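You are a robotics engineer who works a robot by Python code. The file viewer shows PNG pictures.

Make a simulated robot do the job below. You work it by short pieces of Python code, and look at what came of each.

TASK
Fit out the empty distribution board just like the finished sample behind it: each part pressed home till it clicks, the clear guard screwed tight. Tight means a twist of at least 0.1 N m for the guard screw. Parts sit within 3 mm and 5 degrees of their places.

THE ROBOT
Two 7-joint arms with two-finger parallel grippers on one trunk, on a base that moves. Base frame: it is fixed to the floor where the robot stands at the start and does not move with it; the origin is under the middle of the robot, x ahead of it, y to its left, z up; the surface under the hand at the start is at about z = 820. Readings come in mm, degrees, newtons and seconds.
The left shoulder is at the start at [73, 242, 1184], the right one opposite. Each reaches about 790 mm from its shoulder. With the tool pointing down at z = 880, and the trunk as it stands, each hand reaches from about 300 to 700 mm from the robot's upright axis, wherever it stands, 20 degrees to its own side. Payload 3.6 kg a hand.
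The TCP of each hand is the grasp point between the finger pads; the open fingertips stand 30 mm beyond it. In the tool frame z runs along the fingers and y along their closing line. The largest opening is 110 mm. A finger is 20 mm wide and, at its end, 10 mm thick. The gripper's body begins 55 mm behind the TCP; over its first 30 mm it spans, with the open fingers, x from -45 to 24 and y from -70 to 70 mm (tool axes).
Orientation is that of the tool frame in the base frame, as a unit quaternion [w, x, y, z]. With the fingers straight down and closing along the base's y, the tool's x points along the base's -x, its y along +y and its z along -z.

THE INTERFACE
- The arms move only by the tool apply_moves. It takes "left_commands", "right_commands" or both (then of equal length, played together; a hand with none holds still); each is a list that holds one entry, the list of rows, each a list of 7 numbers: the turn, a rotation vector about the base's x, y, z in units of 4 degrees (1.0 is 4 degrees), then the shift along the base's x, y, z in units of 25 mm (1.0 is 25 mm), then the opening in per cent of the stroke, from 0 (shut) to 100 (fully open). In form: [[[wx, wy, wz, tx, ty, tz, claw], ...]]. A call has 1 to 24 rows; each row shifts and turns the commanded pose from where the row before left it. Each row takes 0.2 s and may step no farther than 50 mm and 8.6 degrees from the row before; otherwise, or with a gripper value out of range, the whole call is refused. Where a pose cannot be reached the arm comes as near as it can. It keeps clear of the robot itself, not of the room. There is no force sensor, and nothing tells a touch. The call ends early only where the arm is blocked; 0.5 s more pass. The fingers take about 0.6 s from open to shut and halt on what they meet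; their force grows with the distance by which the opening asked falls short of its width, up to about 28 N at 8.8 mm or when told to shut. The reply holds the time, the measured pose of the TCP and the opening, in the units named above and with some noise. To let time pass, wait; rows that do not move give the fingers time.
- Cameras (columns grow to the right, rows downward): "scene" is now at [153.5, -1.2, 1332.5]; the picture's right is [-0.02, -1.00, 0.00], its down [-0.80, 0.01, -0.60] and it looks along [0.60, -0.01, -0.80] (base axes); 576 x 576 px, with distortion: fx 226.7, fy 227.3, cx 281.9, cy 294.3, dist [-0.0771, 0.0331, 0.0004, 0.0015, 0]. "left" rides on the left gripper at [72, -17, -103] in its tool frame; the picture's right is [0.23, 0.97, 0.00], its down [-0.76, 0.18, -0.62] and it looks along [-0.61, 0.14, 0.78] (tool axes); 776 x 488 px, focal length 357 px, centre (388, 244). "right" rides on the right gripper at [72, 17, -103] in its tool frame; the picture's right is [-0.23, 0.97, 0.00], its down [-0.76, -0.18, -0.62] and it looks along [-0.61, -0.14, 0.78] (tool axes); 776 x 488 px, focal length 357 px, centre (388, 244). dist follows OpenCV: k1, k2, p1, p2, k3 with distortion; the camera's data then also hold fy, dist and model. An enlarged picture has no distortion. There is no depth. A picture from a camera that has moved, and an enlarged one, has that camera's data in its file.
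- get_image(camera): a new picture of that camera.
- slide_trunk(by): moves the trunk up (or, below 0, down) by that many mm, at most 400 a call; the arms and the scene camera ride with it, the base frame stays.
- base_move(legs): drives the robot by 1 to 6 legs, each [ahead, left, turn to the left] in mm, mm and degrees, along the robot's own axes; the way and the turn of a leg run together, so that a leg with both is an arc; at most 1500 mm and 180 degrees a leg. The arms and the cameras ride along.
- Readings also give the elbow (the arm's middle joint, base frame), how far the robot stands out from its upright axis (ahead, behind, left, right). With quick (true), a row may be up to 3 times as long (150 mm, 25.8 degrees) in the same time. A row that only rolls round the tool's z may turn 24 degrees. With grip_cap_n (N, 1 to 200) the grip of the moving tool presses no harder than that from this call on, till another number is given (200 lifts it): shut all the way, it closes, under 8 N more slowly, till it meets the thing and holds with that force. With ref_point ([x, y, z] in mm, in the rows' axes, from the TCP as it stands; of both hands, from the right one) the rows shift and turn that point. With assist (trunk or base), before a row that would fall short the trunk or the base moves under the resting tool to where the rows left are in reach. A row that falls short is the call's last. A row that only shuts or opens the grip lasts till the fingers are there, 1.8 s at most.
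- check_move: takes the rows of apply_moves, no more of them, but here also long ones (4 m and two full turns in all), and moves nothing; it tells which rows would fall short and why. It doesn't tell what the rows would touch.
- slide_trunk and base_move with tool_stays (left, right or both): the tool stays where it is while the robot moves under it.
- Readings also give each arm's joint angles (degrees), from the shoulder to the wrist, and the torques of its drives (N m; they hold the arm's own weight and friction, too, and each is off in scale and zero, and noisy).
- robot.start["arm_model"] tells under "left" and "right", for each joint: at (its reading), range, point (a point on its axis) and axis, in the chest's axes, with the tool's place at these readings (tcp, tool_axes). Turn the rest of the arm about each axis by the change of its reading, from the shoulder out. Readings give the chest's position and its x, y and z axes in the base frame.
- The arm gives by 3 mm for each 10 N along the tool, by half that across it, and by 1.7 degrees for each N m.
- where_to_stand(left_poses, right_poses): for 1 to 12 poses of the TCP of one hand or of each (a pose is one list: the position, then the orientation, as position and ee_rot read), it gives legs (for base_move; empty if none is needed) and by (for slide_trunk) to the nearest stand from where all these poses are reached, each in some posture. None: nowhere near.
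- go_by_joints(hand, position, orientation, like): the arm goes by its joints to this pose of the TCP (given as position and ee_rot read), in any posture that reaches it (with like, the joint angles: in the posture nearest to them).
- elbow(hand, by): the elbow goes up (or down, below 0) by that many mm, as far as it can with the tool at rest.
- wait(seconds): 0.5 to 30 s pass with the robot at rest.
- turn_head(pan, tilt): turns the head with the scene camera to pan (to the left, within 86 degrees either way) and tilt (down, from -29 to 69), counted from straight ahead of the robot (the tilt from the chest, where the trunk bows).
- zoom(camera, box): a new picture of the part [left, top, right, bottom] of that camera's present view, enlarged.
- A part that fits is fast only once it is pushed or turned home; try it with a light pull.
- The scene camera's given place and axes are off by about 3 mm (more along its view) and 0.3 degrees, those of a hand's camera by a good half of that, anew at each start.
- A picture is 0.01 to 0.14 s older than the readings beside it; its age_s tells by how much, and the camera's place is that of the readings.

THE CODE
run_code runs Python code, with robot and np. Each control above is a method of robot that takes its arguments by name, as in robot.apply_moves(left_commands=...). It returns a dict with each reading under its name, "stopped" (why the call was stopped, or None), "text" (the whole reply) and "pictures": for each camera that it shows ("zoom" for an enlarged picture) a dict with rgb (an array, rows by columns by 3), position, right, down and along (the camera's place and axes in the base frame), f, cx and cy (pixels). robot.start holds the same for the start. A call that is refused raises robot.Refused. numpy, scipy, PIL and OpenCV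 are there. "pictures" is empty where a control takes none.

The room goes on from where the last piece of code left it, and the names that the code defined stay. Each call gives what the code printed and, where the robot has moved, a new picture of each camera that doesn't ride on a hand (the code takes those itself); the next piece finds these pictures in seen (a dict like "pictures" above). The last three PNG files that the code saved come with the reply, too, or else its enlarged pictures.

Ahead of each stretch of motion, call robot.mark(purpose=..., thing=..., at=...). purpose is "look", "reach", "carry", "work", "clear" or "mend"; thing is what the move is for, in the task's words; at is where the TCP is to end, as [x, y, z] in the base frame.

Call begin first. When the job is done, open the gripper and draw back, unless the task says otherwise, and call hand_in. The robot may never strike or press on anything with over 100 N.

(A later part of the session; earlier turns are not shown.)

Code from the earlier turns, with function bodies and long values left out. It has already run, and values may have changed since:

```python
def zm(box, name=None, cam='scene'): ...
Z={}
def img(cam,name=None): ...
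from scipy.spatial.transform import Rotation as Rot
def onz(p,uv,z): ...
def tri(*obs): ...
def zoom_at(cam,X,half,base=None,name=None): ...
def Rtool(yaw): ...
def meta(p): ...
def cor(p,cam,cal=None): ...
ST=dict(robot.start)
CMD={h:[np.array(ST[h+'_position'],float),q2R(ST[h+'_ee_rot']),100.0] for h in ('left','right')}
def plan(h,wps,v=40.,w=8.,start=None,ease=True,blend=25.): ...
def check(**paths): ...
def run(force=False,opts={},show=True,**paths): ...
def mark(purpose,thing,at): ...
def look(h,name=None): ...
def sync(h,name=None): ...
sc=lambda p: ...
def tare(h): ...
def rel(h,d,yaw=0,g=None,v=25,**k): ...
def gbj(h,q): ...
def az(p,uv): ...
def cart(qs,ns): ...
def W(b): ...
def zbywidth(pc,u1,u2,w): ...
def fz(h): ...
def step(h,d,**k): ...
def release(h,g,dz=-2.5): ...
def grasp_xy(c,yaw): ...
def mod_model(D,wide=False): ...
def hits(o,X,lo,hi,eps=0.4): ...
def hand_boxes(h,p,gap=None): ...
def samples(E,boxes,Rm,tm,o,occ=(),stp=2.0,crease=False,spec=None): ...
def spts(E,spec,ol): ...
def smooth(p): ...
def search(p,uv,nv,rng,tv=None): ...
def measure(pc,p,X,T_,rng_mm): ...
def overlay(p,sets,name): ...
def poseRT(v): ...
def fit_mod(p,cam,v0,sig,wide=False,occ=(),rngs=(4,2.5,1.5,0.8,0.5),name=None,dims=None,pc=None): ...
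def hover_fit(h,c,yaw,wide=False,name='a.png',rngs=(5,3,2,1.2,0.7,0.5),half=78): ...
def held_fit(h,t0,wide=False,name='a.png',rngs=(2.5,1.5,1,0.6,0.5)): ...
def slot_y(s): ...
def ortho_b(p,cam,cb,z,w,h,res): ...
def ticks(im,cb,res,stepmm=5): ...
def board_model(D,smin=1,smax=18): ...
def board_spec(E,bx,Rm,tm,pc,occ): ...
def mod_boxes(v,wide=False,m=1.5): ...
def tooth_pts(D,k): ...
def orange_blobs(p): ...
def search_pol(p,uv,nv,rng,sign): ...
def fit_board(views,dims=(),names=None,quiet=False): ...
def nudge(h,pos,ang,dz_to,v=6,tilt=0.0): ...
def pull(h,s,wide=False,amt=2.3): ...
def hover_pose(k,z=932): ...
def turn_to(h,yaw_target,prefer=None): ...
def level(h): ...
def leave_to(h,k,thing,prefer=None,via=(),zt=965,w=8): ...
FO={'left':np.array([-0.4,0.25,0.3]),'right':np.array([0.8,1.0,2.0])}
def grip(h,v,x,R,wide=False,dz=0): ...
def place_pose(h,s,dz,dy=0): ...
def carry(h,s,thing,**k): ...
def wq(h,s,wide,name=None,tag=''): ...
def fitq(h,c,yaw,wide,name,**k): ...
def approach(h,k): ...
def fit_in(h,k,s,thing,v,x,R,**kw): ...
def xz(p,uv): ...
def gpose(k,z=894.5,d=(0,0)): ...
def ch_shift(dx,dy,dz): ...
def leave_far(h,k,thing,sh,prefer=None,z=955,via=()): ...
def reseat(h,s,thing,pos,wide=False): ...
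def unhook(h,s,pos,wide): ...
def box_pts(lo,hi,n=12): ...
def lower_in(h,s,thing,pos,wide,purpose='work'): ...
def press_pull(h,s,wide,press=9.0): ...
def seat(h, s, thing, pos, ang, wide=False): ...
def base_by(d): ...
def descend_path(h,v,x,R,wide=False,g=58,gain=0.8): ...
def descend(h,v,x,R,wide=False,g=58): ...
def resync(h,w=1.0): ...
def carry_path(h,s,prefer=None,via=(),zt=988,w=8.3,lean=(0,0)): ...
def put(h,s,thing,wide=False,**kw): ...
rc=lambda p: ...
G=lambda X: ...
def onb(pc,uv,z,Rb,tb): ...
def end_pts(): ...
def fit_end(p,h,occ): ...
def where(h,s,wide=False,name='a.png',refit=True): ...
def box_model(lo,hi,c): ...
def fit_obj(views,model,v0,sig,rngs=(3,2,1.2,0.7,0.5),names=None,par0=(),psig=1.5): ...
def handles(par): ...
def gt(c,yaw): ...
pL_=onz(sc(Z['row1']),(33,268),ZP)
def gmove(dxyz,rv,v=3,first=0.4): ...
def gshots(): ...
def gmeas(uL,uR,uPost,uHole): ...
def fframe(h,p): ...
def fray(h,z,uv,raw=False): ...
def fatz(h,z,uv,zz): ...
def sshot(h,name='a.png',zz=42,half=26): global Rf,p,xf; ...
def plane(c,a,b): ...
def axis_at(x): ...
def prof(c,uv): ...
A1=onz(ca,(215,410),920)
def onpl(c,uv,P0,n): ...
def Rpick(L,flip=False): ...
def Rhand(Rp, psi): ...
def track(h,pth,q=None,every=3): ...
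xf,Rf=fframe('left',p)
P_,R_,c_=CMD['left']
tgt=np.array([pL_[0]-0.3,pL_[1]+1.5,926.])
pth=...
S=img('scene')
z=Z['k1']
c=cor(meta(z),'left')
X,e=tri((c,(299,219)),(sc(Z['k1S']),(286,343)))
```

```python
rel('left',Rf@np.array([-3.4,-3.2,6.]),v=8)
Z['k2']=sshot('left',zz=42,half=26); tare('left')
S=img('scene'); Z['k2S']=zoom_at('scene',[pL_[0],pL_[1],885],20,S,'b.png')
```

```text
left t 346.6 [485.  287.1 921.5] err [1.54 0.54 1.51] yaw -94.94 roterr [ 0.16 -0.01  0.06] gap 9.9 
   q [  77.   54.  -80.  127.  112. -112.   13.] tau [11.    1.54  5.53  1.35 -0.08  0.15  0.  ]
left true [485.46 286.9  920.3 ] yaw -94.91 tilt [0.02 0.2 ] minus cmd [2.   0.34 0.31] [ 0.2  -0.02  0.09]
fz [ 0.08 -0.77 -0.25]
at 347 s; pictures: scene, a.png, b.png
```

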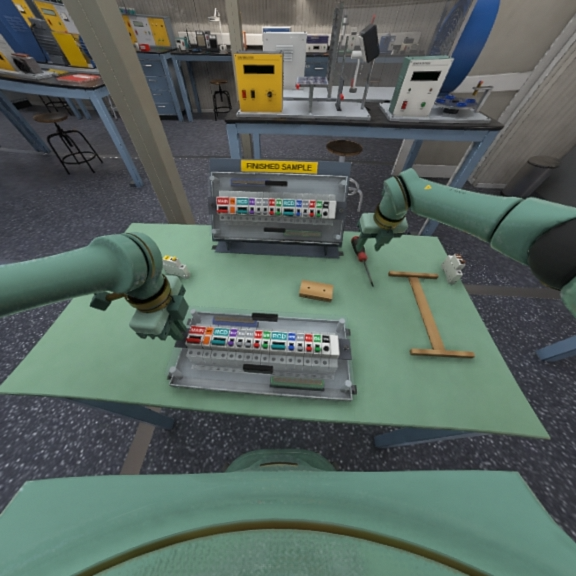

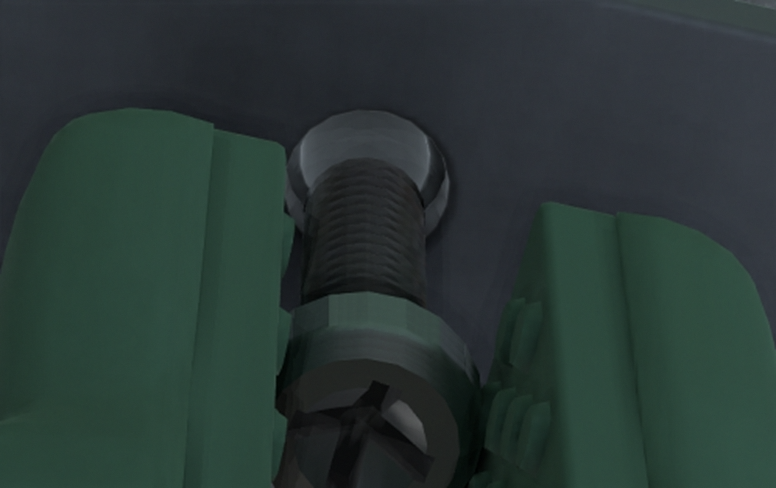

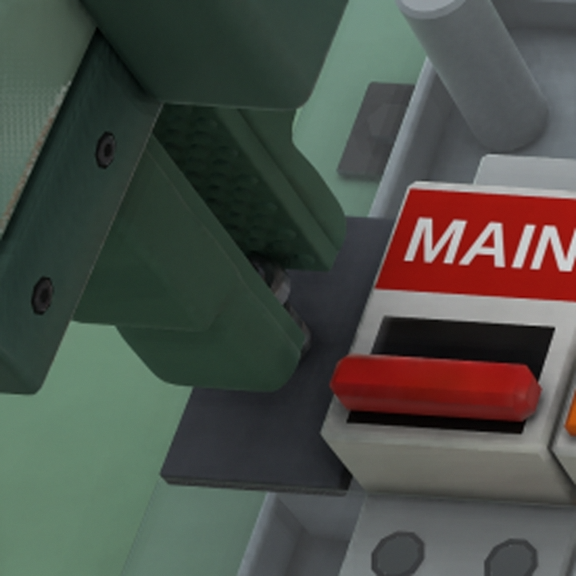

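```python
z=Z['k2']
for zz in (45.5,46.5,47.5,48.5):
    print('guard hole',fatz('left',z,(367,189),zz),'dia',np.linalg.norm(fatz('left',z,(284,185),zz)-fatz('left',z,(450,193),zz)),'post',fatz('left',z,(365,171),zz+3.2))
print('tip',fatz('left',z,(366,217),45),xf)
```

```text
guard hole [ 0.29 -0.01 45.5 ] dia 8.083023458284774 post [-0.32  0.03 48.7 ]
guard hole [-0.19  0.1  46.5 ] dia 8.137206857586268 post [-0.79  0.14 49.7 ]
guard hole [-0.67  0.22 47.5 ] dia 8.191390256887757 post [-1.26  0.25 50.7 ]
guard hole [-1.14  0.33 48.5 ] dia 8.245573656189249 post [-1.73  0.36 51.7 ]
tip [-0.93  0.23 45.  ] [485.68 286.49 920.  ]
at 347 s; pictures: none, as the robot has not moved
```

```python
P_,R_,c_=CMD['left']
run(left=[(P_+[0,0,-2.5],R_,c_),(P_+[0,0,-5],R_,c_)])
Z['k3']=sshot('left')
```

```text
left t 347.3 [485.8 286.  915.3] err [ 2.34 -0.56  0.31] yaw -94.94 roterr [0.25 0.07 0.06] gap 9.9 
   q [  77.   54.  -81.  126.  111. -111.   13.] tau [10.97  0.8   5.79  1.98  0.05  0.44  0.03]
left true [484.5  287.05 915.77] yaw -94.96 tilt [-0.04  0.29] minus cmd [1.04 0.49 0.78] [0.29 0.04 0.04]
fz [-0.31 -1.85  0.49]
at 347 s; pictures: scene, a.png
```

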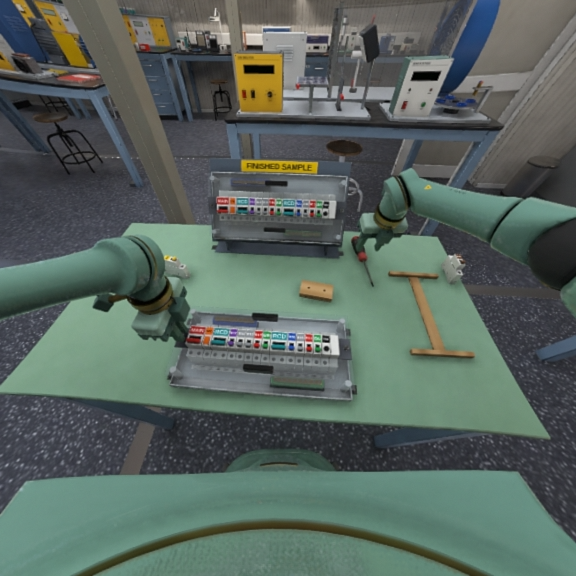

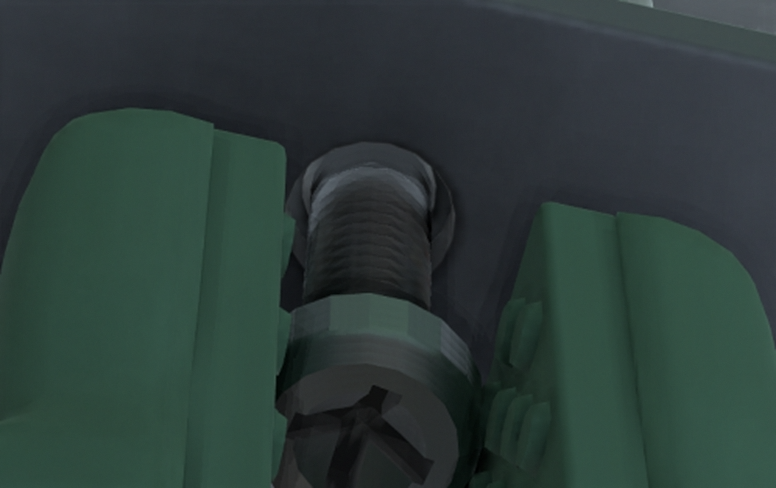

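```python
P_,R_,c_=CMD['left']
run(left=[(P_+Rf@[1.0,0,0],R_,c_),(P_+Rf@[1.0,0,1.0],R_,c_)])
Z['k4']=sshot('left')
```

```text
left t 348.1 [484.9 286.2 914.6] err [ 1.35 -1.37  0.61] yaw -94.94 roterr [-0.08  0.08  0.06] gap 9.9 
   q [  76.   54.  -80.  126.  110. -111.   12.] tau [11.55  0.9   5.63  1.39  0.03 -0.02  0.13]
left true [486.42 286.61 914.  ] yaw -94.94 tilt [-0.04 -0.13] minus cmd [ 2.87 -0.96  0.01] [-0.13  0.04  0.06]
fz [-0.31  0.07  1.42]
at 348 s; pictures: scene, a.png
```

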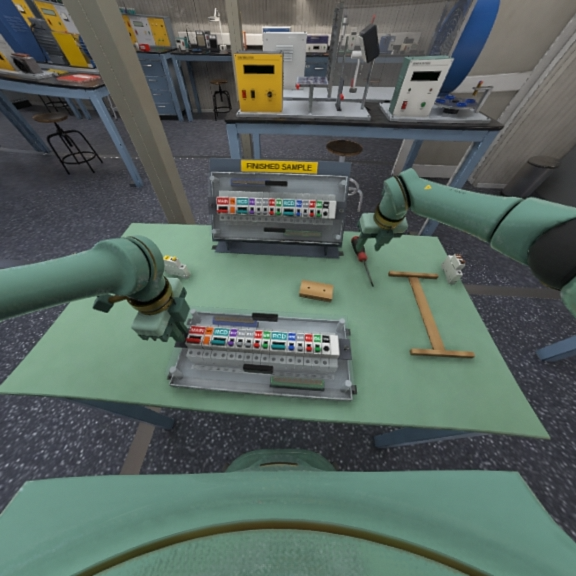

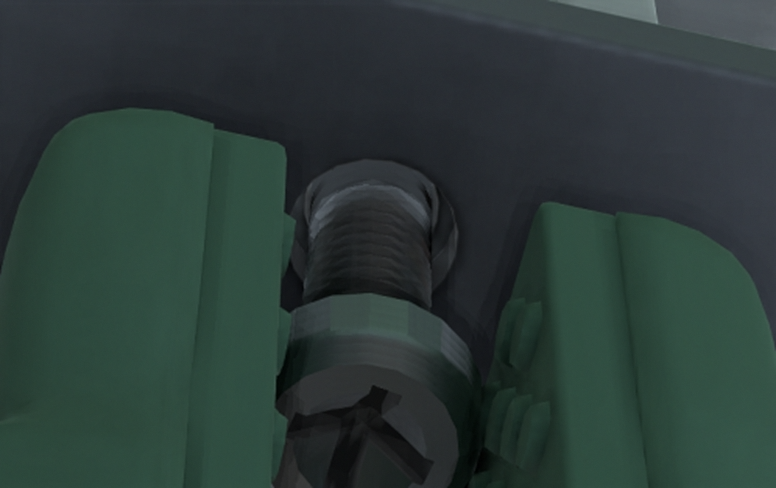

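```python
mark('mend','guard screw',CMD['left'][0]+[0,0,-5])
P_,R_,c_=CMD['left']
run(left=[(P_+Rf@[0.3,0,-2.5],R_,c_)])
Z['k5']=sshot('left')
S=img('scene'); Z['k5S']=zoom_at('scene',[pL_[0],pL_[1],885],20,S,'b.png')
```

```text
left t 348.8 [485.9 287.2 916.2] err [ 2.33 -0.67 -0.29] yaw -94.94 roterr [0.01 0.32 0.06] gap 9.9 
   q [  77.   54.  -80.  126.  111. -111.   12.] tau [12.03  1.41  5.86  1.38  0.12 -0.1  -0.06]
left true [485.16 287.49 917.72] yaw -95.00 tilt [-0.31  0.04] minus cmd [ 1.59 -0.38  1.23] [ 0.04  0.31 -0.  ]
fz [-1.06  1.14  3.35]
at 349 s; pictures: scene, a.png, b.png
```

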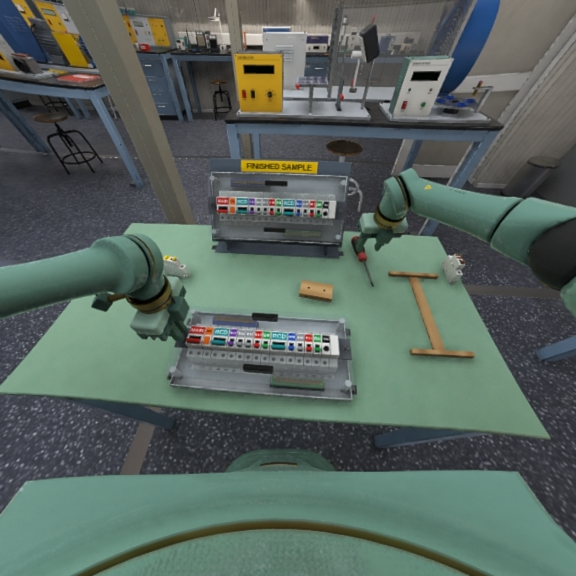

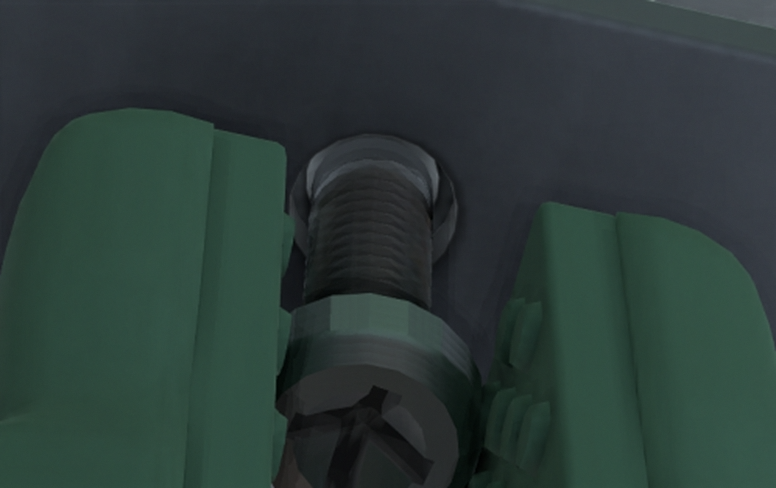

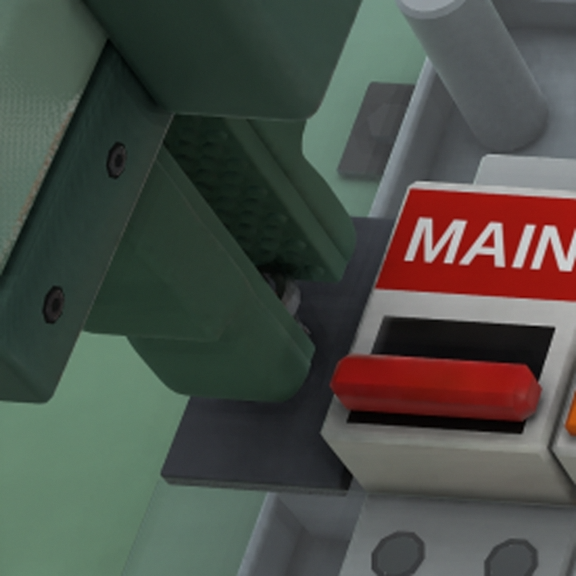

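```python
P_,R_,c_=CMD['left']; tare('left')
mark('carry','guard screw',P_+[0,0,-6])
run(left=[(P_+Rf@[0.5,0.1,3],R_,c_),(P_+Rf@[0.6,0.1,6],R_,c_)])
Z['k6']=sshot('left')
```

```text
left t 349.7 [485.5 287.7 910.9] err [ 1.81 -0.76  0.41] yaw -94.94 roterr [-0.    0.    0.06] gap 9.9 
   q [  76.   54.  -80.  126.  110. -110.   12.] tau [10.69  1.5   4.69  2.04 -0.06  0.06  0.  ]
left true [484.85 288.56 911.02] yaw -94.98 tilt [0.11 0.02] minus cmd [1.16 0.1  0.53] [ 0.02 -0.11  0.02]
fz [ 0.23 -0.71 -4.19]
at 350 s; pictures: scene, a.png
```

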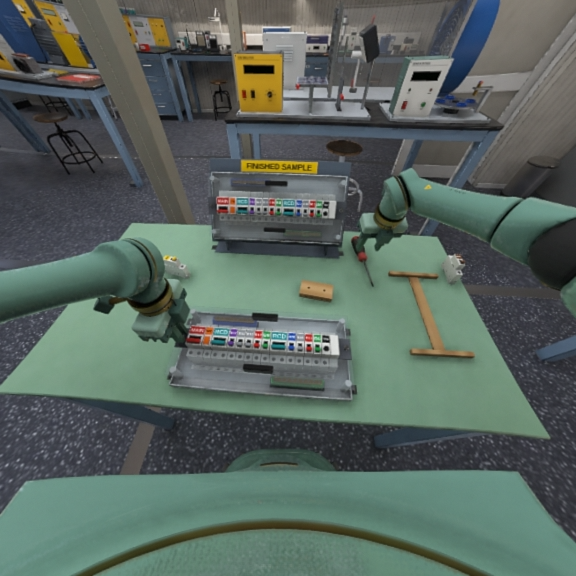

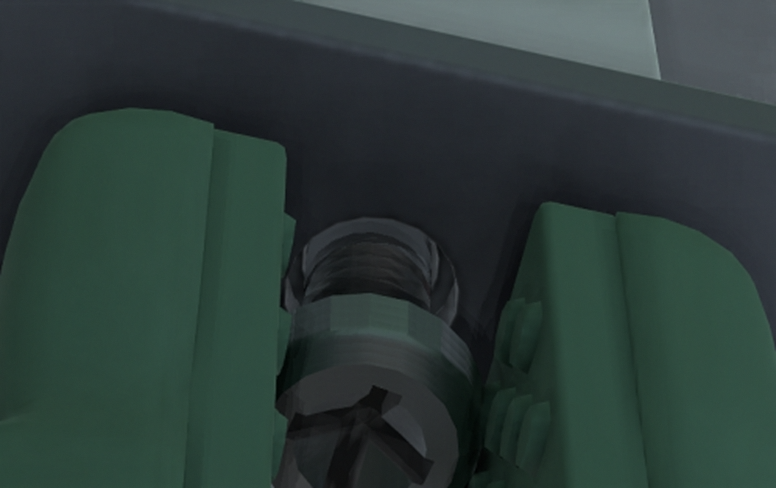

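```python
P_,R_,c_=CMD['left']
mark('clear','guard screw',P_+[0,0,45])
run(left=[(P_,R_,22/1.1)])
Z['k7']=sshot('left')
pR=look('right'); Z['sdR']=zm([250,0,560,300],'b.png','right'); Z['sdRfull']=pR
S=img('scene'); Z['sdS']=zm([335,215,415,295],'c.png')
```

```text
left t 350.2 [485.8 287.5 911.2] err [ 2.11 -0.96  0.71] yaw -94.94 roterr [ 0.16 -0.01  0.06] gap 21.9 
   q [  76.   54.  -80.  126.  110. -110.   12.] tau [10.75  2.44  5.53  1.64  0.01 -0.01  0.04]
left true [485.09 288.36 911.31] yaw -95.00 tilt [0.09 0.03] minus cmd [ 1.4  -0.1   0.82] [ 0.03 -0.09 -0.  ]
fz [-0.3   0.65 -2.37]
at 350 s; pictures: scene, a.png, b.png, c.png
```

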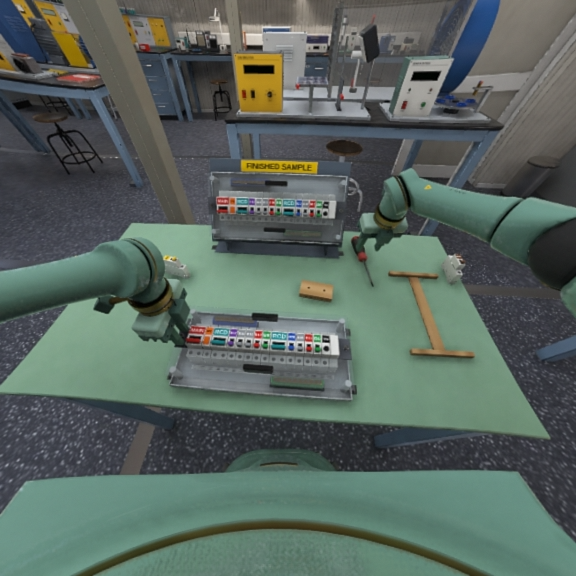

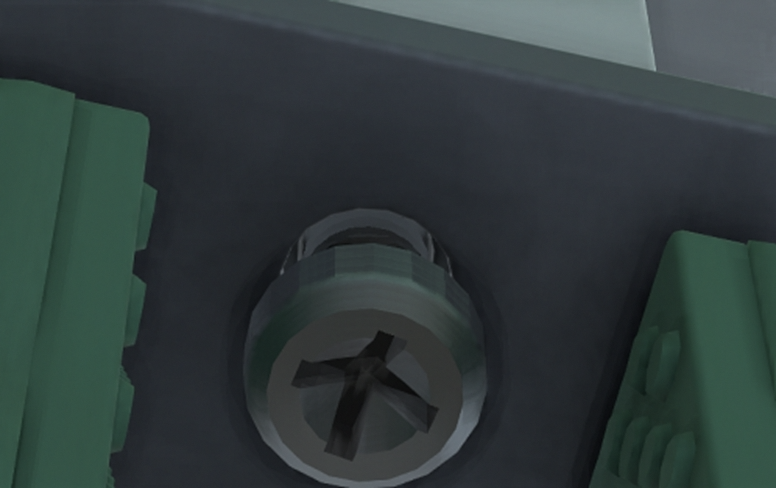

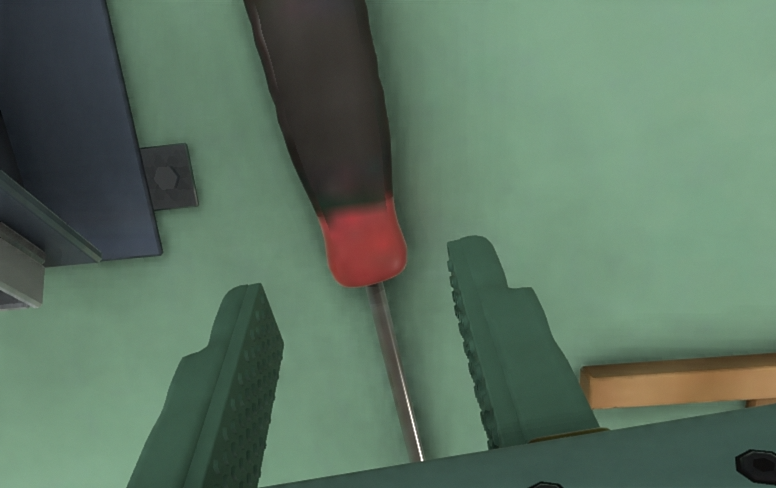

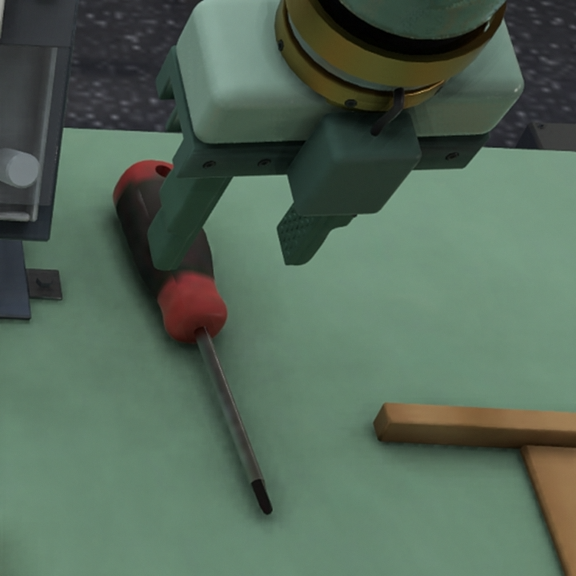

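```python
def cross_angle(h,z,a,b,c_,d,zt):
    c=cor(meta(z),h); A,Bq,C,D=[onz(c,uv,zt) for uv in (a,b,c_,d)]
    a1=np.degrees(np.arctan2(*(A-Bq)[[1,0]])); a2=np.degrees(np.arctan2(*(C-D)[[1,0]]))
    return (A+Bq+C+D)/4,a1%90,a2%90,np.linalg.norm(A-Bq),np.linalg.norm(C-D)
print('R',cross_angle('right',Z['h6'],(377,353),(385,482),(309,421),(453,415),883.5))
print('L',cross_angle('left',Z['k7'],(393,335),(340,457),(296,373),(434,420),883.5))
z=Z['sdR']; c=cor(meta(z),'right'); xr,Rr_=fframe('right',pR)
for uv,zz in [((415,460),831.5),((377,290),832.7),((367,255),833),((329.5,100),834),((305,0),834.8)]:
    X=onz(c,uv,zz); print(X,Rr_.T@(X-xr))
print(xr,CMD['right'][0],ST['right_position'])
# the left arm's poses
PL=CMD['left'][0]
for Gh in [(520,40,1045),(500,60,1045)]:
  for yw in (-95,-30,30):
    Gh=np.array(Gh,float)
    pl=plan('left',[(PL+[0,0,45],None,30),(Gh+[0,0,125],Rtool(yw),50),(Gh+[0,0,52],None,None),([458,-70,1060],None,None)],v=45)
    print(Gh,yw,check(left=pl)); track('left',pl,every=100)
```

```text
R (array([458.08, -69.82, 883.5 ]), np.float64(74.739012403706), np.float64(74.33557862560485), np.float64(6.5970811453518685), np.float64(6.478823218050424))
L (array([485.47, 286.98, 883.5 ]), np.float64(77.24992114104775), np.float64(77.01485017511817), np.float64(6.6191294341344955), np.float64(6.60657684372309))
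[ 701.8  -198.15  831.5 ] [-83.34   1.37  50.21]
[ 767.99 -195.22  832.7 ] [-19.19   1.04  66.84]
[ 779.83 -194.01  833.  ] [-7.66  0.31 69.74]
[ 825.67 -191.25  834.  ] [36.83 -0.65 81.09]
[ 850.76 -189.68  834.8 ] [61.25 -1.23 87.07]
[ 768.48 -193.92  902.23] [ 768.14 -193.06  908.61] [766.9, -195.2, 904.6]
[ 520.   40. 1045.] -95 every row is in reach
0 [484. 288. 933.] [  79.   55.  -80.  128.  114. -112.   13.] 0.0
13 [ 458.  -70. 1060.] [ 108.  -13.  -86.   85.  136. -113.   40.] 0.0
[ 520.   40. 1045.] -30 every row is in reach
0 [484. 288. 933.] [  79.   55.  -80.  128.  114. -112.   13.] 0.0
14 [ 458.  -70. 1060.] [118. -13. -96.  85. 140. -99.  95.] 0.0
[ 520.   40. 1045.] 30 every row is in reach
0 [484. 288. 932.] [  79.   55.  -80.  128.  114. -112.   13.] 0.0
22 [ 458.  -70. 1060.] [ 127.  -14. -104.   85.  146.  -87.  146.] 0.0
[ 500.   60. 1045.] -95 every row is in reach
0 [484. 288. 933.] [  79.   55.  -80.  128.  114. -112.   13.] 0.0
13 [ 458.  -70. 1060.] [ 108.  -13.  -86.   85.  136. -113.   40.] 0.0
[ 500.   60. 1045.] -30 every row is in reach
0 [484. 288. 933.] [  79.   55.  -80.  128.  114. -112.   13.] 0.0
14 [ 458.  -70. 1060.] [118. -13. -96.  85. 140. -99.  95.] 0.0
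[ 500.   60. 1045.] 30 every row is in reach
0 [484. 288. 932.] [  79.   55.  -80.  128.  114. -112.   13.] 0.0
22 [ 458.  -70. 1060.] [ 127.  -14. -104.   85.  146.  -88.  146.] 0.0
at 350 s; pictures: scene
```

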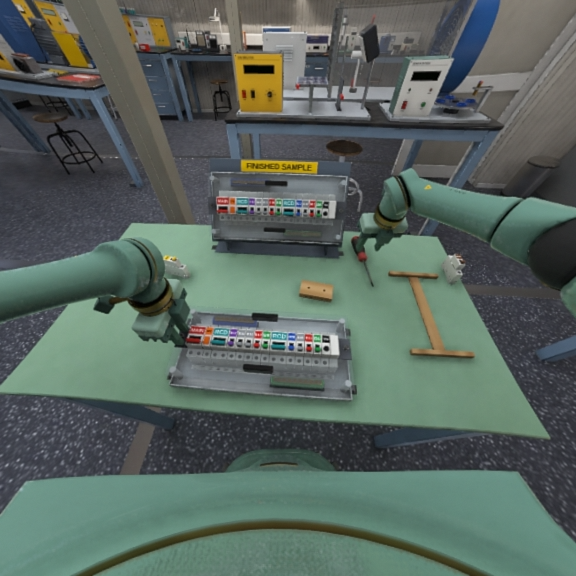

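```python
SCR={'R':dict(p=np.array([458.1,-69.8,883.5]),a=74.5),'L':dict(p=np.array([485.5,287.0,883.5]),a=77.1)}
G0=np.array([788.5,-193.5,833.3])
d=np.array([14.4,0.15,-47.5])
mark('reach','screwdriver',CMD['right'][0]+d)
tare('right')
rel('right',d,yaw=0.9,v=22)
pR,x,R=sync('right','r.png'); xr,Rr_=fframe('right',pR); print(xr,fz('right'))
S=img('scene'); Z['sdS2']=zm([335,215,415,295],'c.png')
```

```text
right t 351.4 [ 781.7 -193.8  858.8] err [-0.84 -0.89 -2.31] yaw -176.56 roterr [-0.21 -0.42 -0.06] gap 45.8 
   q [  87.   25.  -96.   46. -115.   71.    1.] tau [19.23  2.03  5.48  0.54 -0.18 -0.43 -0.1 ]
right true [ 781.77 -193.91  859.25] yaw -176.62 tilt [15.28  0.72] minus cmd [-0.77 -1.   -1.87] [-0.15 -0.31 -0.12]
[ 783.12 -194.84  857.53] [ 0.21 -0.77 -0.16]
at 351 s; pictures: scene, r.png, c.png
```

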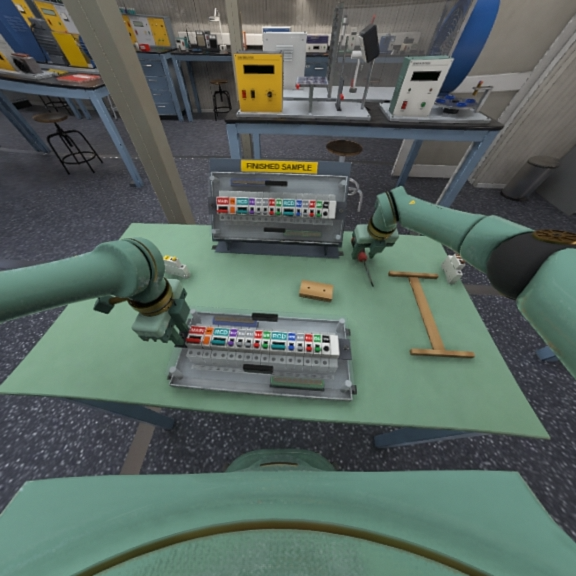

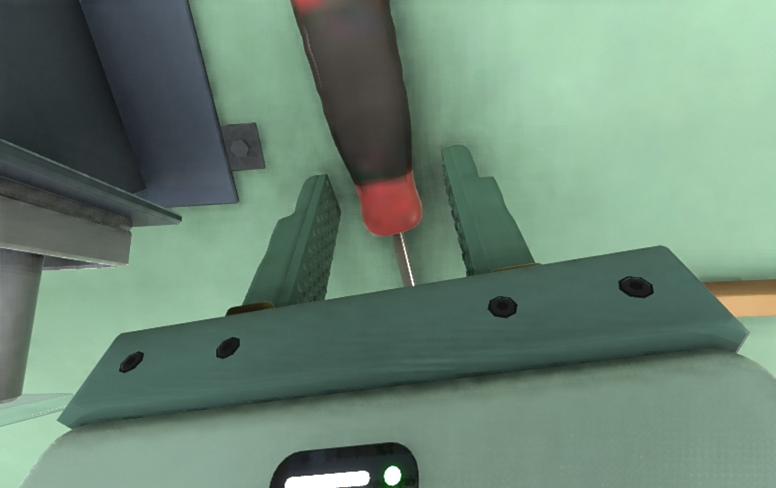

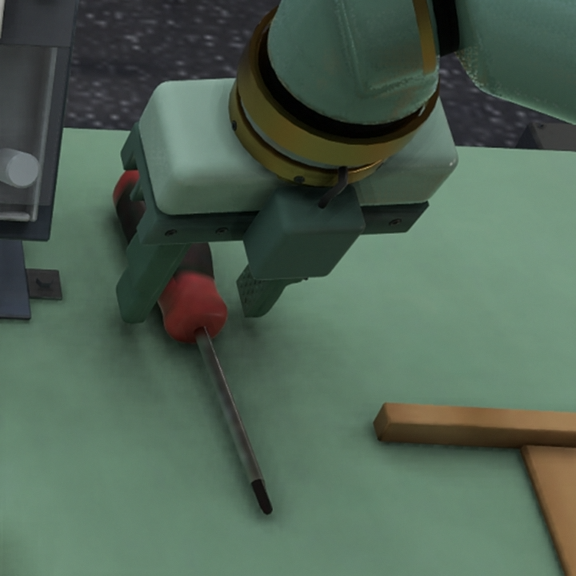

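```python
c=cor(meta(pR),'right')
offs=[]
for uv,zz in [((410,285),832),((397,236),832.7),((391.5,215),833),((385.5,180),833.3),((366,100),834),((341,5),834.8)]:
    X=onz(c,uv,zz); offs.append(Rr_.T@(X-xr)); print(X,offs[-1])
dy=offs[3][1]
d=Rr_[:,1]*dy+np.array([0,0,-2.5]); print(d)
P_,R_,c_=CMD['right']
run(right=[(P_+d,R_,c_),(P_+d,R_,c_),(P_+d,R_,0.)],opts={'grip_cap_n':200})
pR,x,R=sync('right','r.png'); xr,Rr_=fframe('right',pR); print(xr,fz('right'))
S=img('scene'); Z['sdS3']=zm([335,215,415,295],'c.png')
```

```text
[ 741.61 -196.87  832.  ] [-46.82  -0.49  13.66]
[ 767.35 -194.72  832.7 ] [-21.73  -1.12  19.8 ]
[ 777.43 -193.91  833.  ] [-11.9   -1.34  22.18]
[ 792.87 -193.92  833.3 ] [ 3.04 -0.41 25.95]
[ 824.14 -191.8   834.  ] [33.46 -0.68 33.55]
[ 855.03 -189.11  834.8 ] [63.57 -1.55 40.95]
[-0.02  0.41 -2.5 ]
right t 352.4 [ 781.8 -194.4  856.7] err [-0.71 -1.91 -1.91] yaw -176.56 roterr [-0.21 -0.42 -0.06] gap 26.8 
   q [  87.   25.  -96.   46. -115.   70.    1.] tau [19.82  1.89  5.55  0.69 -0.09 -0.35 -0.08]
right true [ 781.85 -192.23  855.23] yaw -176.48 tilt [15.34  0.81] minus cmd [-0.66  0.26 -3.38] [-0.1  -0.37  0.02]
[ 783.21 -193.15  853.52] [-0.73 -0.53  1.22]
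at 352 s; pictures: scene, r.png, c.png
```

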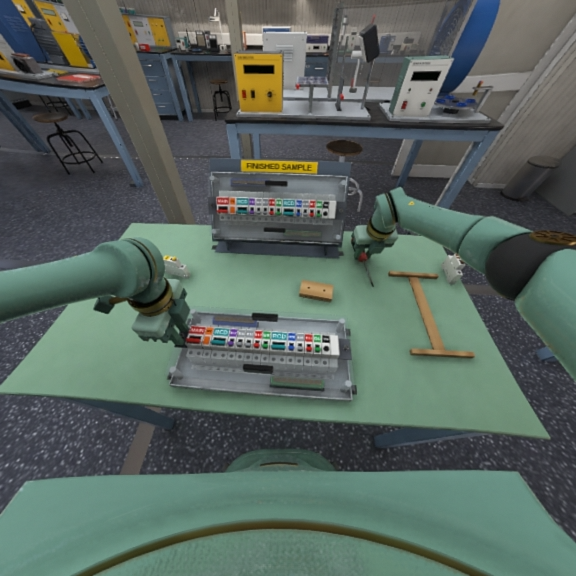

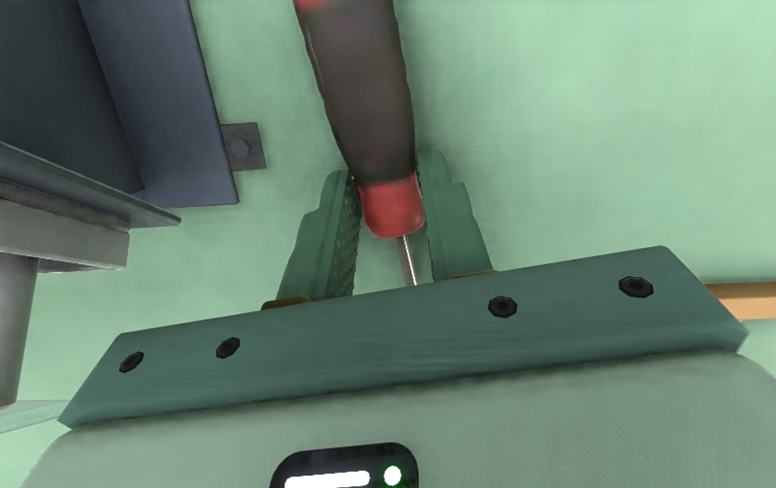

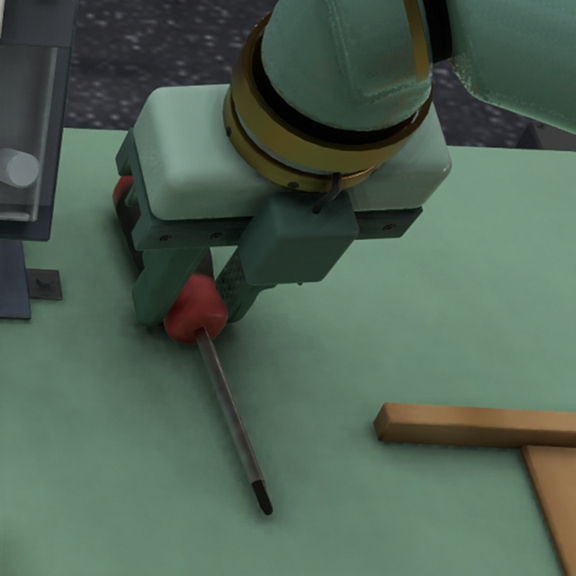

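```python
PICK=[CMD['right'][0].copy(),CMD['right'][1].copy()]; PICKREAD=np.array(ST['right_position'])
u_sd=np.array([1,0.057,0.025]); u_sd/=np.linalg.norm(u_sd)
P_,Rp,c_=CMD['right']
uT=Rr_.T@u_sd; gT=Rr_.T@(G0-xr); gT[1]=0; uT[1]=0; print(uT,gT)
gC=gT+FO['right']
u_cmd=Rp@uT
_u=u_sd; u_sd=u_cmd
Gh=np.array([520,40,1045.]); Rh=Rhand(Rp,92); Th=Gh-Rh@gC
pr=plan('right',[(P_+[-6,0,45],None,None)],v=18)[:-1]
mid=Rot.from_rotvec(Rot.from_matrix(Rh@Rp.T).as_rotvec()*0.42).as_matrix()@Rp
pr+=plan('right',[(P_+[-20,-3,85],None,None),([640,-130,1015],mid,None),(Th,Rh,None)],v=38,w=8,blend=25,start=pr[-1])
nS=np.array([-0.81,0.07,0.59])
for p_,R_,c in pr:
    g=p_+R_@gC; u_=R_@uT; print(g.round(0),'tip',(g-123*u_).round(0),'end',(g+86*u_).round(0),'d %.0f'%(nS@(g+86*u_-A1)),'cam',(p_+R_@[80,19,-113]).round(0))
PL=CMD['left'][0]
pl=plan('left',[(PL+[0,0,45],None,26),(PL+[10,-20,160],('z',30),40),(Gh+[0,0,140],Rtool(2),52)],v=30,w=7,blend=30)
print(len(pr),len(pl),check(right=pr,left=pl)); track('right',pr); track('left',pl)
```

```text
[0.97 0.   0.24] [-0.29  0.   20.89]
[ 788. -193.  844.] tip [ 665. -201.  842.] end [ 874. -188.  846.] d -132 cam [ 831. -209.  996.]
[ 786. -193.  859.] tip [ 663. -201.  857.] end [ 872. -188.  861.] d -122 cam [ 829. -209. 1011.]
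[ 784. -193.  874.] tip [ 661. -201.  872.] end [ 870. -188.  876.] d -111 cam [ 827. -209. 1026.]
[ 779. -194.  891.] tip [ 656. -202.  889.] end [ 865. -189.  893.] d -97 cam [ 821. -210. 1043.]
[ 766. -193.  919.] tip [ 644. -202.  916.] end [ 852. -188.  922.] d -70 cam [ 808. -210. 1071.]
[ 750. -183.  934.] tip [ 629. -200.  921.] end [ 835. -171.  943.] d -42 cam [ 783. -208. 1087.]
[ 733. -170.  946.] tip [ 615. -195.  922.] end [ 816. -153.  962.] d -14 cam [ 757. -206. 1098.]
[ 715. -158.  958.] tip [ 601. -189.  924.] end [ 795. -136.  982.] d 15 cam [ 731. -204. 1109.]
[ 697. -146.  970.] tip [ 589. -183.  925.] end [ 773. -120. 1001.] d 46 cam [ 706. -203. 1118.]
[ 679. -134.  983.] tip [ 577. -174.  927.] end [ 750. -105. 1022.] d 77 cam [ 682. -202. 1126.]
[ 661. -121.  995.] tip [ 567. -165.  929.] end [ 727.  -91. 1041.] d 109 cam [ 659. -201. 1132.]
[ 645. -106. 1004.] tip [ 559. -151.  928.] end [ 705.  -75. 1057.] d 138 cam [ 640. -197. 1134.]
[ 631.  -88. 1009.] tip [ 555. -132.  923.] end [ 684.  -57. 1069.] d 162 cam [ 625. -189. 1131.]
[ 617.  -70. 1014.] tip [ 551. -113.  919.] end [ 663.  -40. 1080.] d 187 cam [ 610. -181. 1127.]
[ 603.  -52. 1019.] tip [547. -92. 916.] end [ 642.  -25. 1090.] d 211 cam [ 597. -172. 1122.]
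[ 588.  -35. 1024.] tip [543. -70. 915.] end [ 620.  -10. 1100.] d 236 cam [ 585. -163. 1116.]
[ 573.  -18. 1028.] tip [538. -47. 914.] end [ 598.    3. 1108.] d 260 cam [ 574. -153. 1111.]
[ 558.   -1. 1033.] tip [534. -23. 915.] end [ 575.   15. 1116.] d 283 cam [ 564. -142. 1105.]
[ 543.   16. 1038.] tip [529.   2. 917.] end [ 553.   26. 1123.] d 306 cam [ 555. -130. 1099.]
[ 528.   32. 1043.] tip [523.  27. 920.] end [ 531.   35. 1129.] d 328 cam [ 547. -117. 1092.]
[ 520.   40. 1045.] tip [520.  40. 922.] end [ 520.   40. 1131.] d 339 cam [ 543. -110. 1089.]
21 17 every row is in reach
0 [ 782. -192.  866.] [  88.   25.  -97.   47. -115.   72.    1.] 0.0
3 [ 772. -194.  913.] [  93.   30.  -98.   57. -116.   77.    4.] 0.0
6 [ 724. -175.  966.] [  94.   47.  -92.   85. -116.   69.   10.] 0.0
9 [ 668. -145.  999.] [  87.   60.  -84.  105. -107.   50.    6.] 0.0
12 [ 620. -105. 1019.] [ 74.  66. -75. 114. -85.  31. -15.] 0.0
15 [ 580.  -56. 1027.] [ 49.  60. -54. 115. -57.  30. -58.] 0.0
18 [ 540.   -7. 1035.] [ 36.  46. -42. 111. -49.  46. -91.] 0.0
20 [ 520.   18. 1039.] [  34.   39.  -41.  108.  -48.   55. -104.] 0.0
0 [484. 288. 925.] [  78.   55.  -80.  127.  112. -111.   13.] 0.0
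3 [ 488.  280. 1005.] [  94.   53.  -82.  128.  130. -117.   31.] 0.0
6 [ 495.  256. 1075.] [ 110.   48.  -86.  123.  143. -118.   54.] 0.0
9 [ 503.  189. 1110.] [ 119.   35.  -91.  115.  147. -113.   76.] 0.0
12 [ 511.  120. 1145.] [ 127.   21.  -95.  103.  152. -109.   94.] 0.0
15 [ 519.   51. 1179.] [ 134.    7.  -99.   88.  159. -107.  110.] 0.0
16 [ 520.   40. 1185.] [ 135.    5.  -99.   85.  161. -107.  112.] 0.0
at 352 s; pictures: scene
```

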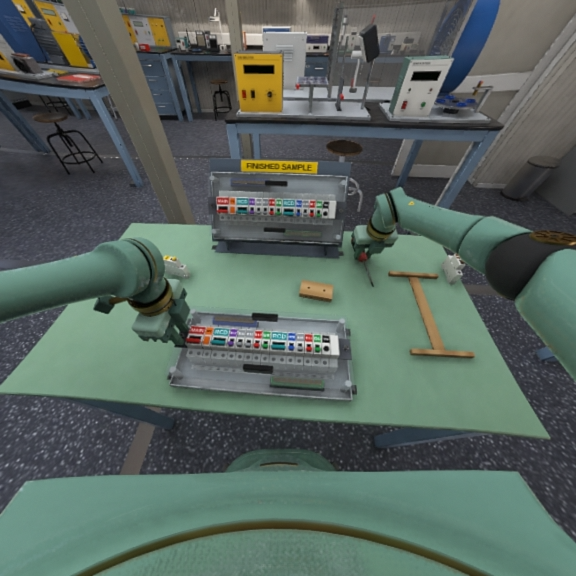

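```python
mark('carry','screwdriver',Th)
Z['sdheld0']=pR
run(right=plan('right',[(P_+[-6,0,45],None,None)],v=18))
pR,x,R=sync('right','r.png'); xr,Rr_=fframe('right',pR); print(xr)
S=img('scene'); Z['sdS4']=zm([335,205,425,295],'c.png')
```

```text
right t 353.7 [ 778.6 -194.6  902.9] err [ 2.09 -2.11 -0.71] yaw -176.56 roterr [-0.21 -0.42 -0.06] gap 26.8 
   q [  92.   29.  -98.   54. -116.   75.    3.] tau [20.18  1.85  6.37  0.47 -0.21 -0.28 -0.1 ]
right true [ 777.24 -193.46  903.15] yaw -176.51 tilt [15.32  0.83] minus cmd [ 0.72 -0.97 -0.46] [-0.07 -0.35 -0.01]
[ 778.6  -194.38  901.43]
at 354 s; pictures: scene, r.png, c.png
```

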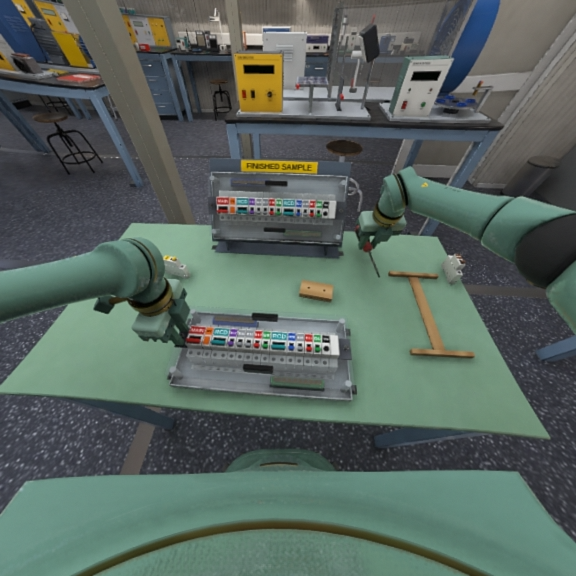

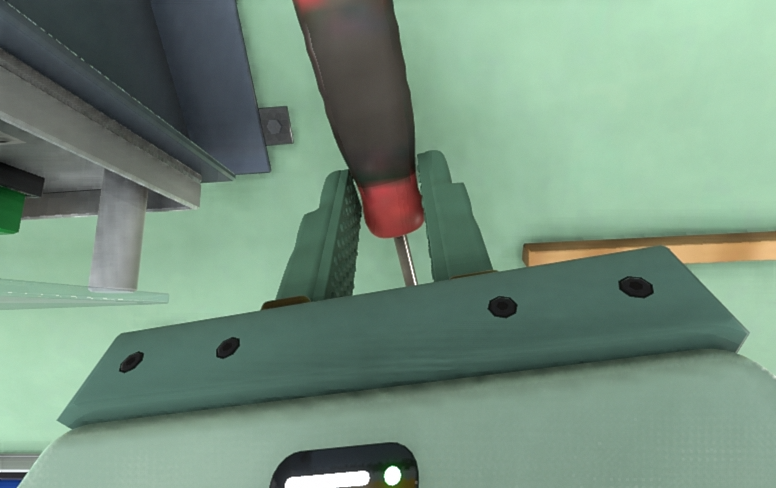

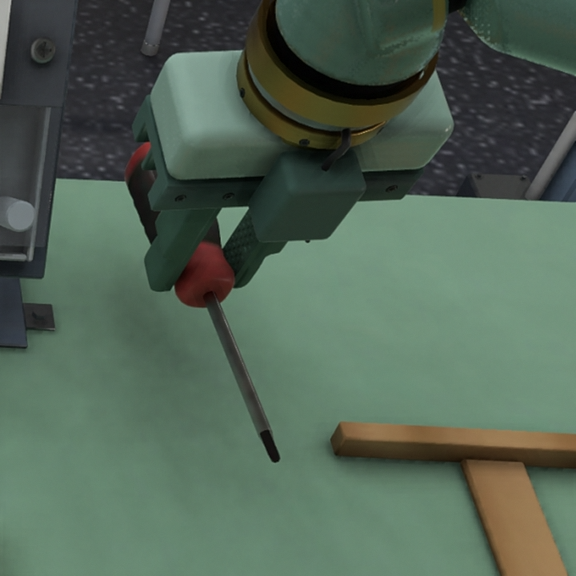

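```python
pr=plan('right',[(P_+[-55,-6,90],None,None),([635,-140,1015],mid,None),(Th,Rh,None)],v=38,w=8,blend=25)
for p_,R_,c in pr[:9]:
    g=p_+R_@gC; u_=R_@uT; print(g.round(0),'tip',(g-123*u_).round(0),'end',(g+86*u_).round(0),'d %.0f'%(nS@(g+86*u_-A1)))
CARRY=pr
mark('carry','screwdriver',Th)
run(right=pr,left=pl)
pR,x,R=sync('right','r.png'); xr,Rr_=fframe('right',pR); print(xr)
pL,x,R=sync('left','l.png'); xf,Rf=fframe('left',pL)
S=img('scene'); Z['ho1']=zoom_at('scene',Gh+[0,0,-10],75,S,'c.png')
```

```text
[ 770. -195.  894.] tip [ 647. -202.  892.] end [ 855. -189.  895.] d -88
[ 744. -197.  918.] tip [ 621. -205.  915.] end [ 829. -192.  919.] d -53
[ 725. -191.  934.] tip [ 604. -205.  925.] end [ 811. -182.  940.] d -25
[ 712. -180.  945.] tip [ 593. -202.  926.] end [ 796. -165.  959.] d -1
[ 699. -168.  957.] tip [ 583. -198.  926.] end [ 780. -148.  978.] d 25
[ 685. -157.  968.] tip [ 575. -192.  927.] end [ 763. -132.  997.] d 51
[ 671. -145.  980.] tip [ 568. -185.  928.] end [ 744. -117. 1017.] d 79
[ 657. -134.  993.] tip [ 561. -177.  929.] end [ 725. -104. 1037.] d 107
[ 643. -120. 1002.] tip [ 555. -164.  929.] end [ 705.  -88. 1054.] d 135
right t 357.9 [ 520.3   16.1 1037.3] err [ 0.53 -1.79 -1.69] yaw -88.67 roterr [ 0.6   0.02 -0.67] gap 26.8 
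   q [  36.   41.  -44.  108.  -43.   53. -107.] tau [10.91  4.71  6.41  5.89  0.78  0.18 -0.09]
left t 357.9 [ 522.6   39.2 1186.6] err [ 2.6 -0.8  1.6] yaw 1.95 roterr [ 0.11  0.23 -0.05] gap 51.6 
   q [ 134.    5.  -99.   84.  161. -109.  113.] tau [13.05  3.84  5.25 -3.2  -0.03  0.09  0.03]
right true [ 519.43   17.62 1037.52] yaw -88.61 tilt [-1.34 75.41] minus cmd [-0.34 -0.27 -1.48] [ 0.59  0.05 -0.61]
[ 520.39   19.38 1038.79]
left true [ 520.45   38.76 1186.48] yaw 2.01 tilt [-0.21  0.01] minus cmd [ 0.45 -1.24  1.48] [0.01 0.21 0.01]
at 358 s; pictures: scene, r.png, l.png, c.png
```

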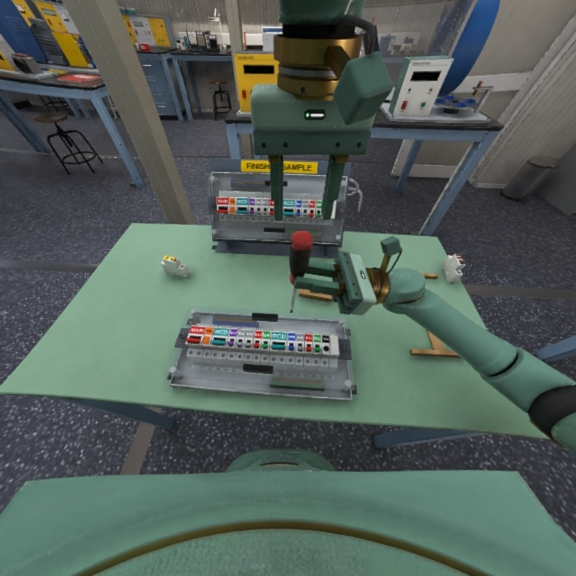

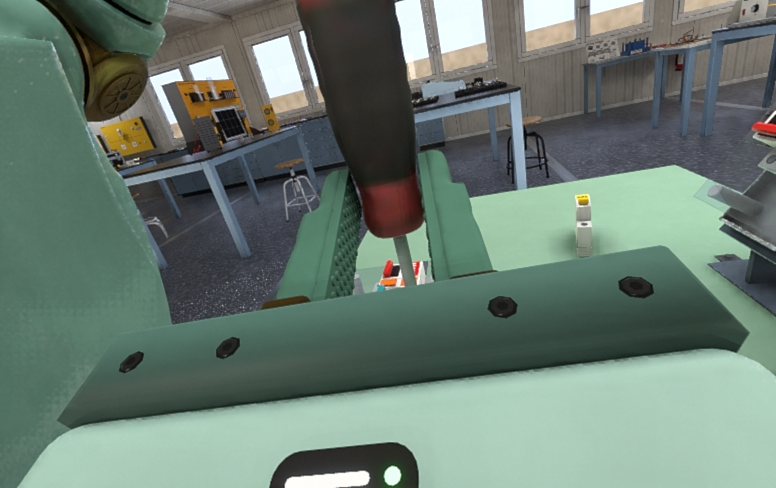

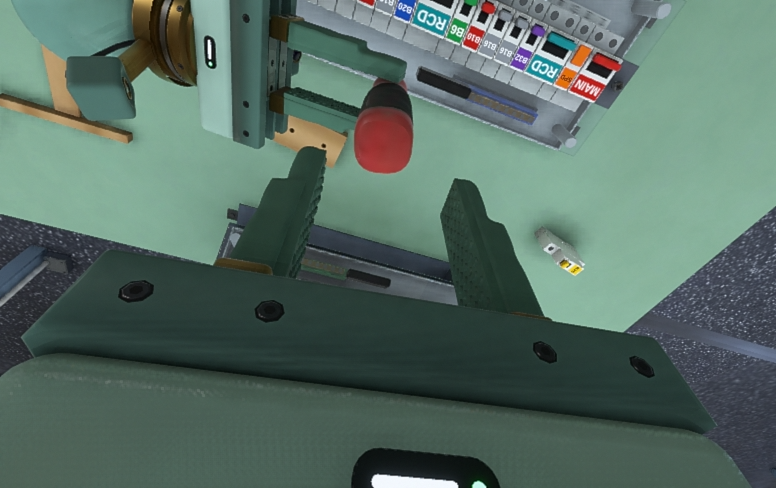

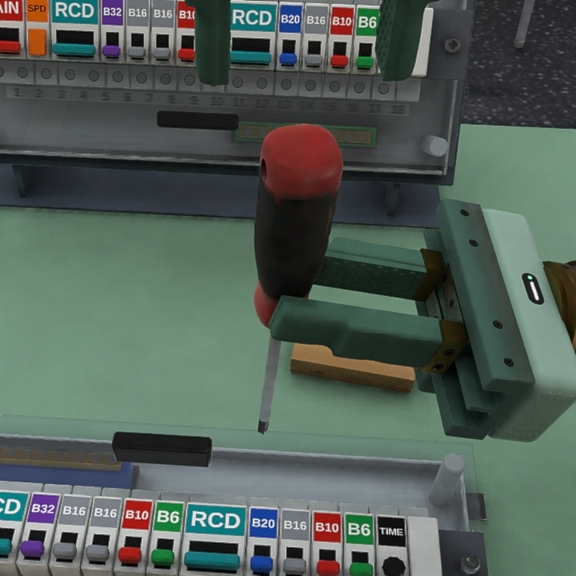

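```python
Z['hoL']=zm([300,60,470,190],'a.png','left'); Z['hoR']=zm([250,0,500,300],'b.png','right'); Z['hoS']=zoom_at('scene',Gh+[0,0,0],46,S,'c.png')
```

```text
at 358 s; pictures: a.png, b.png, c.png
```

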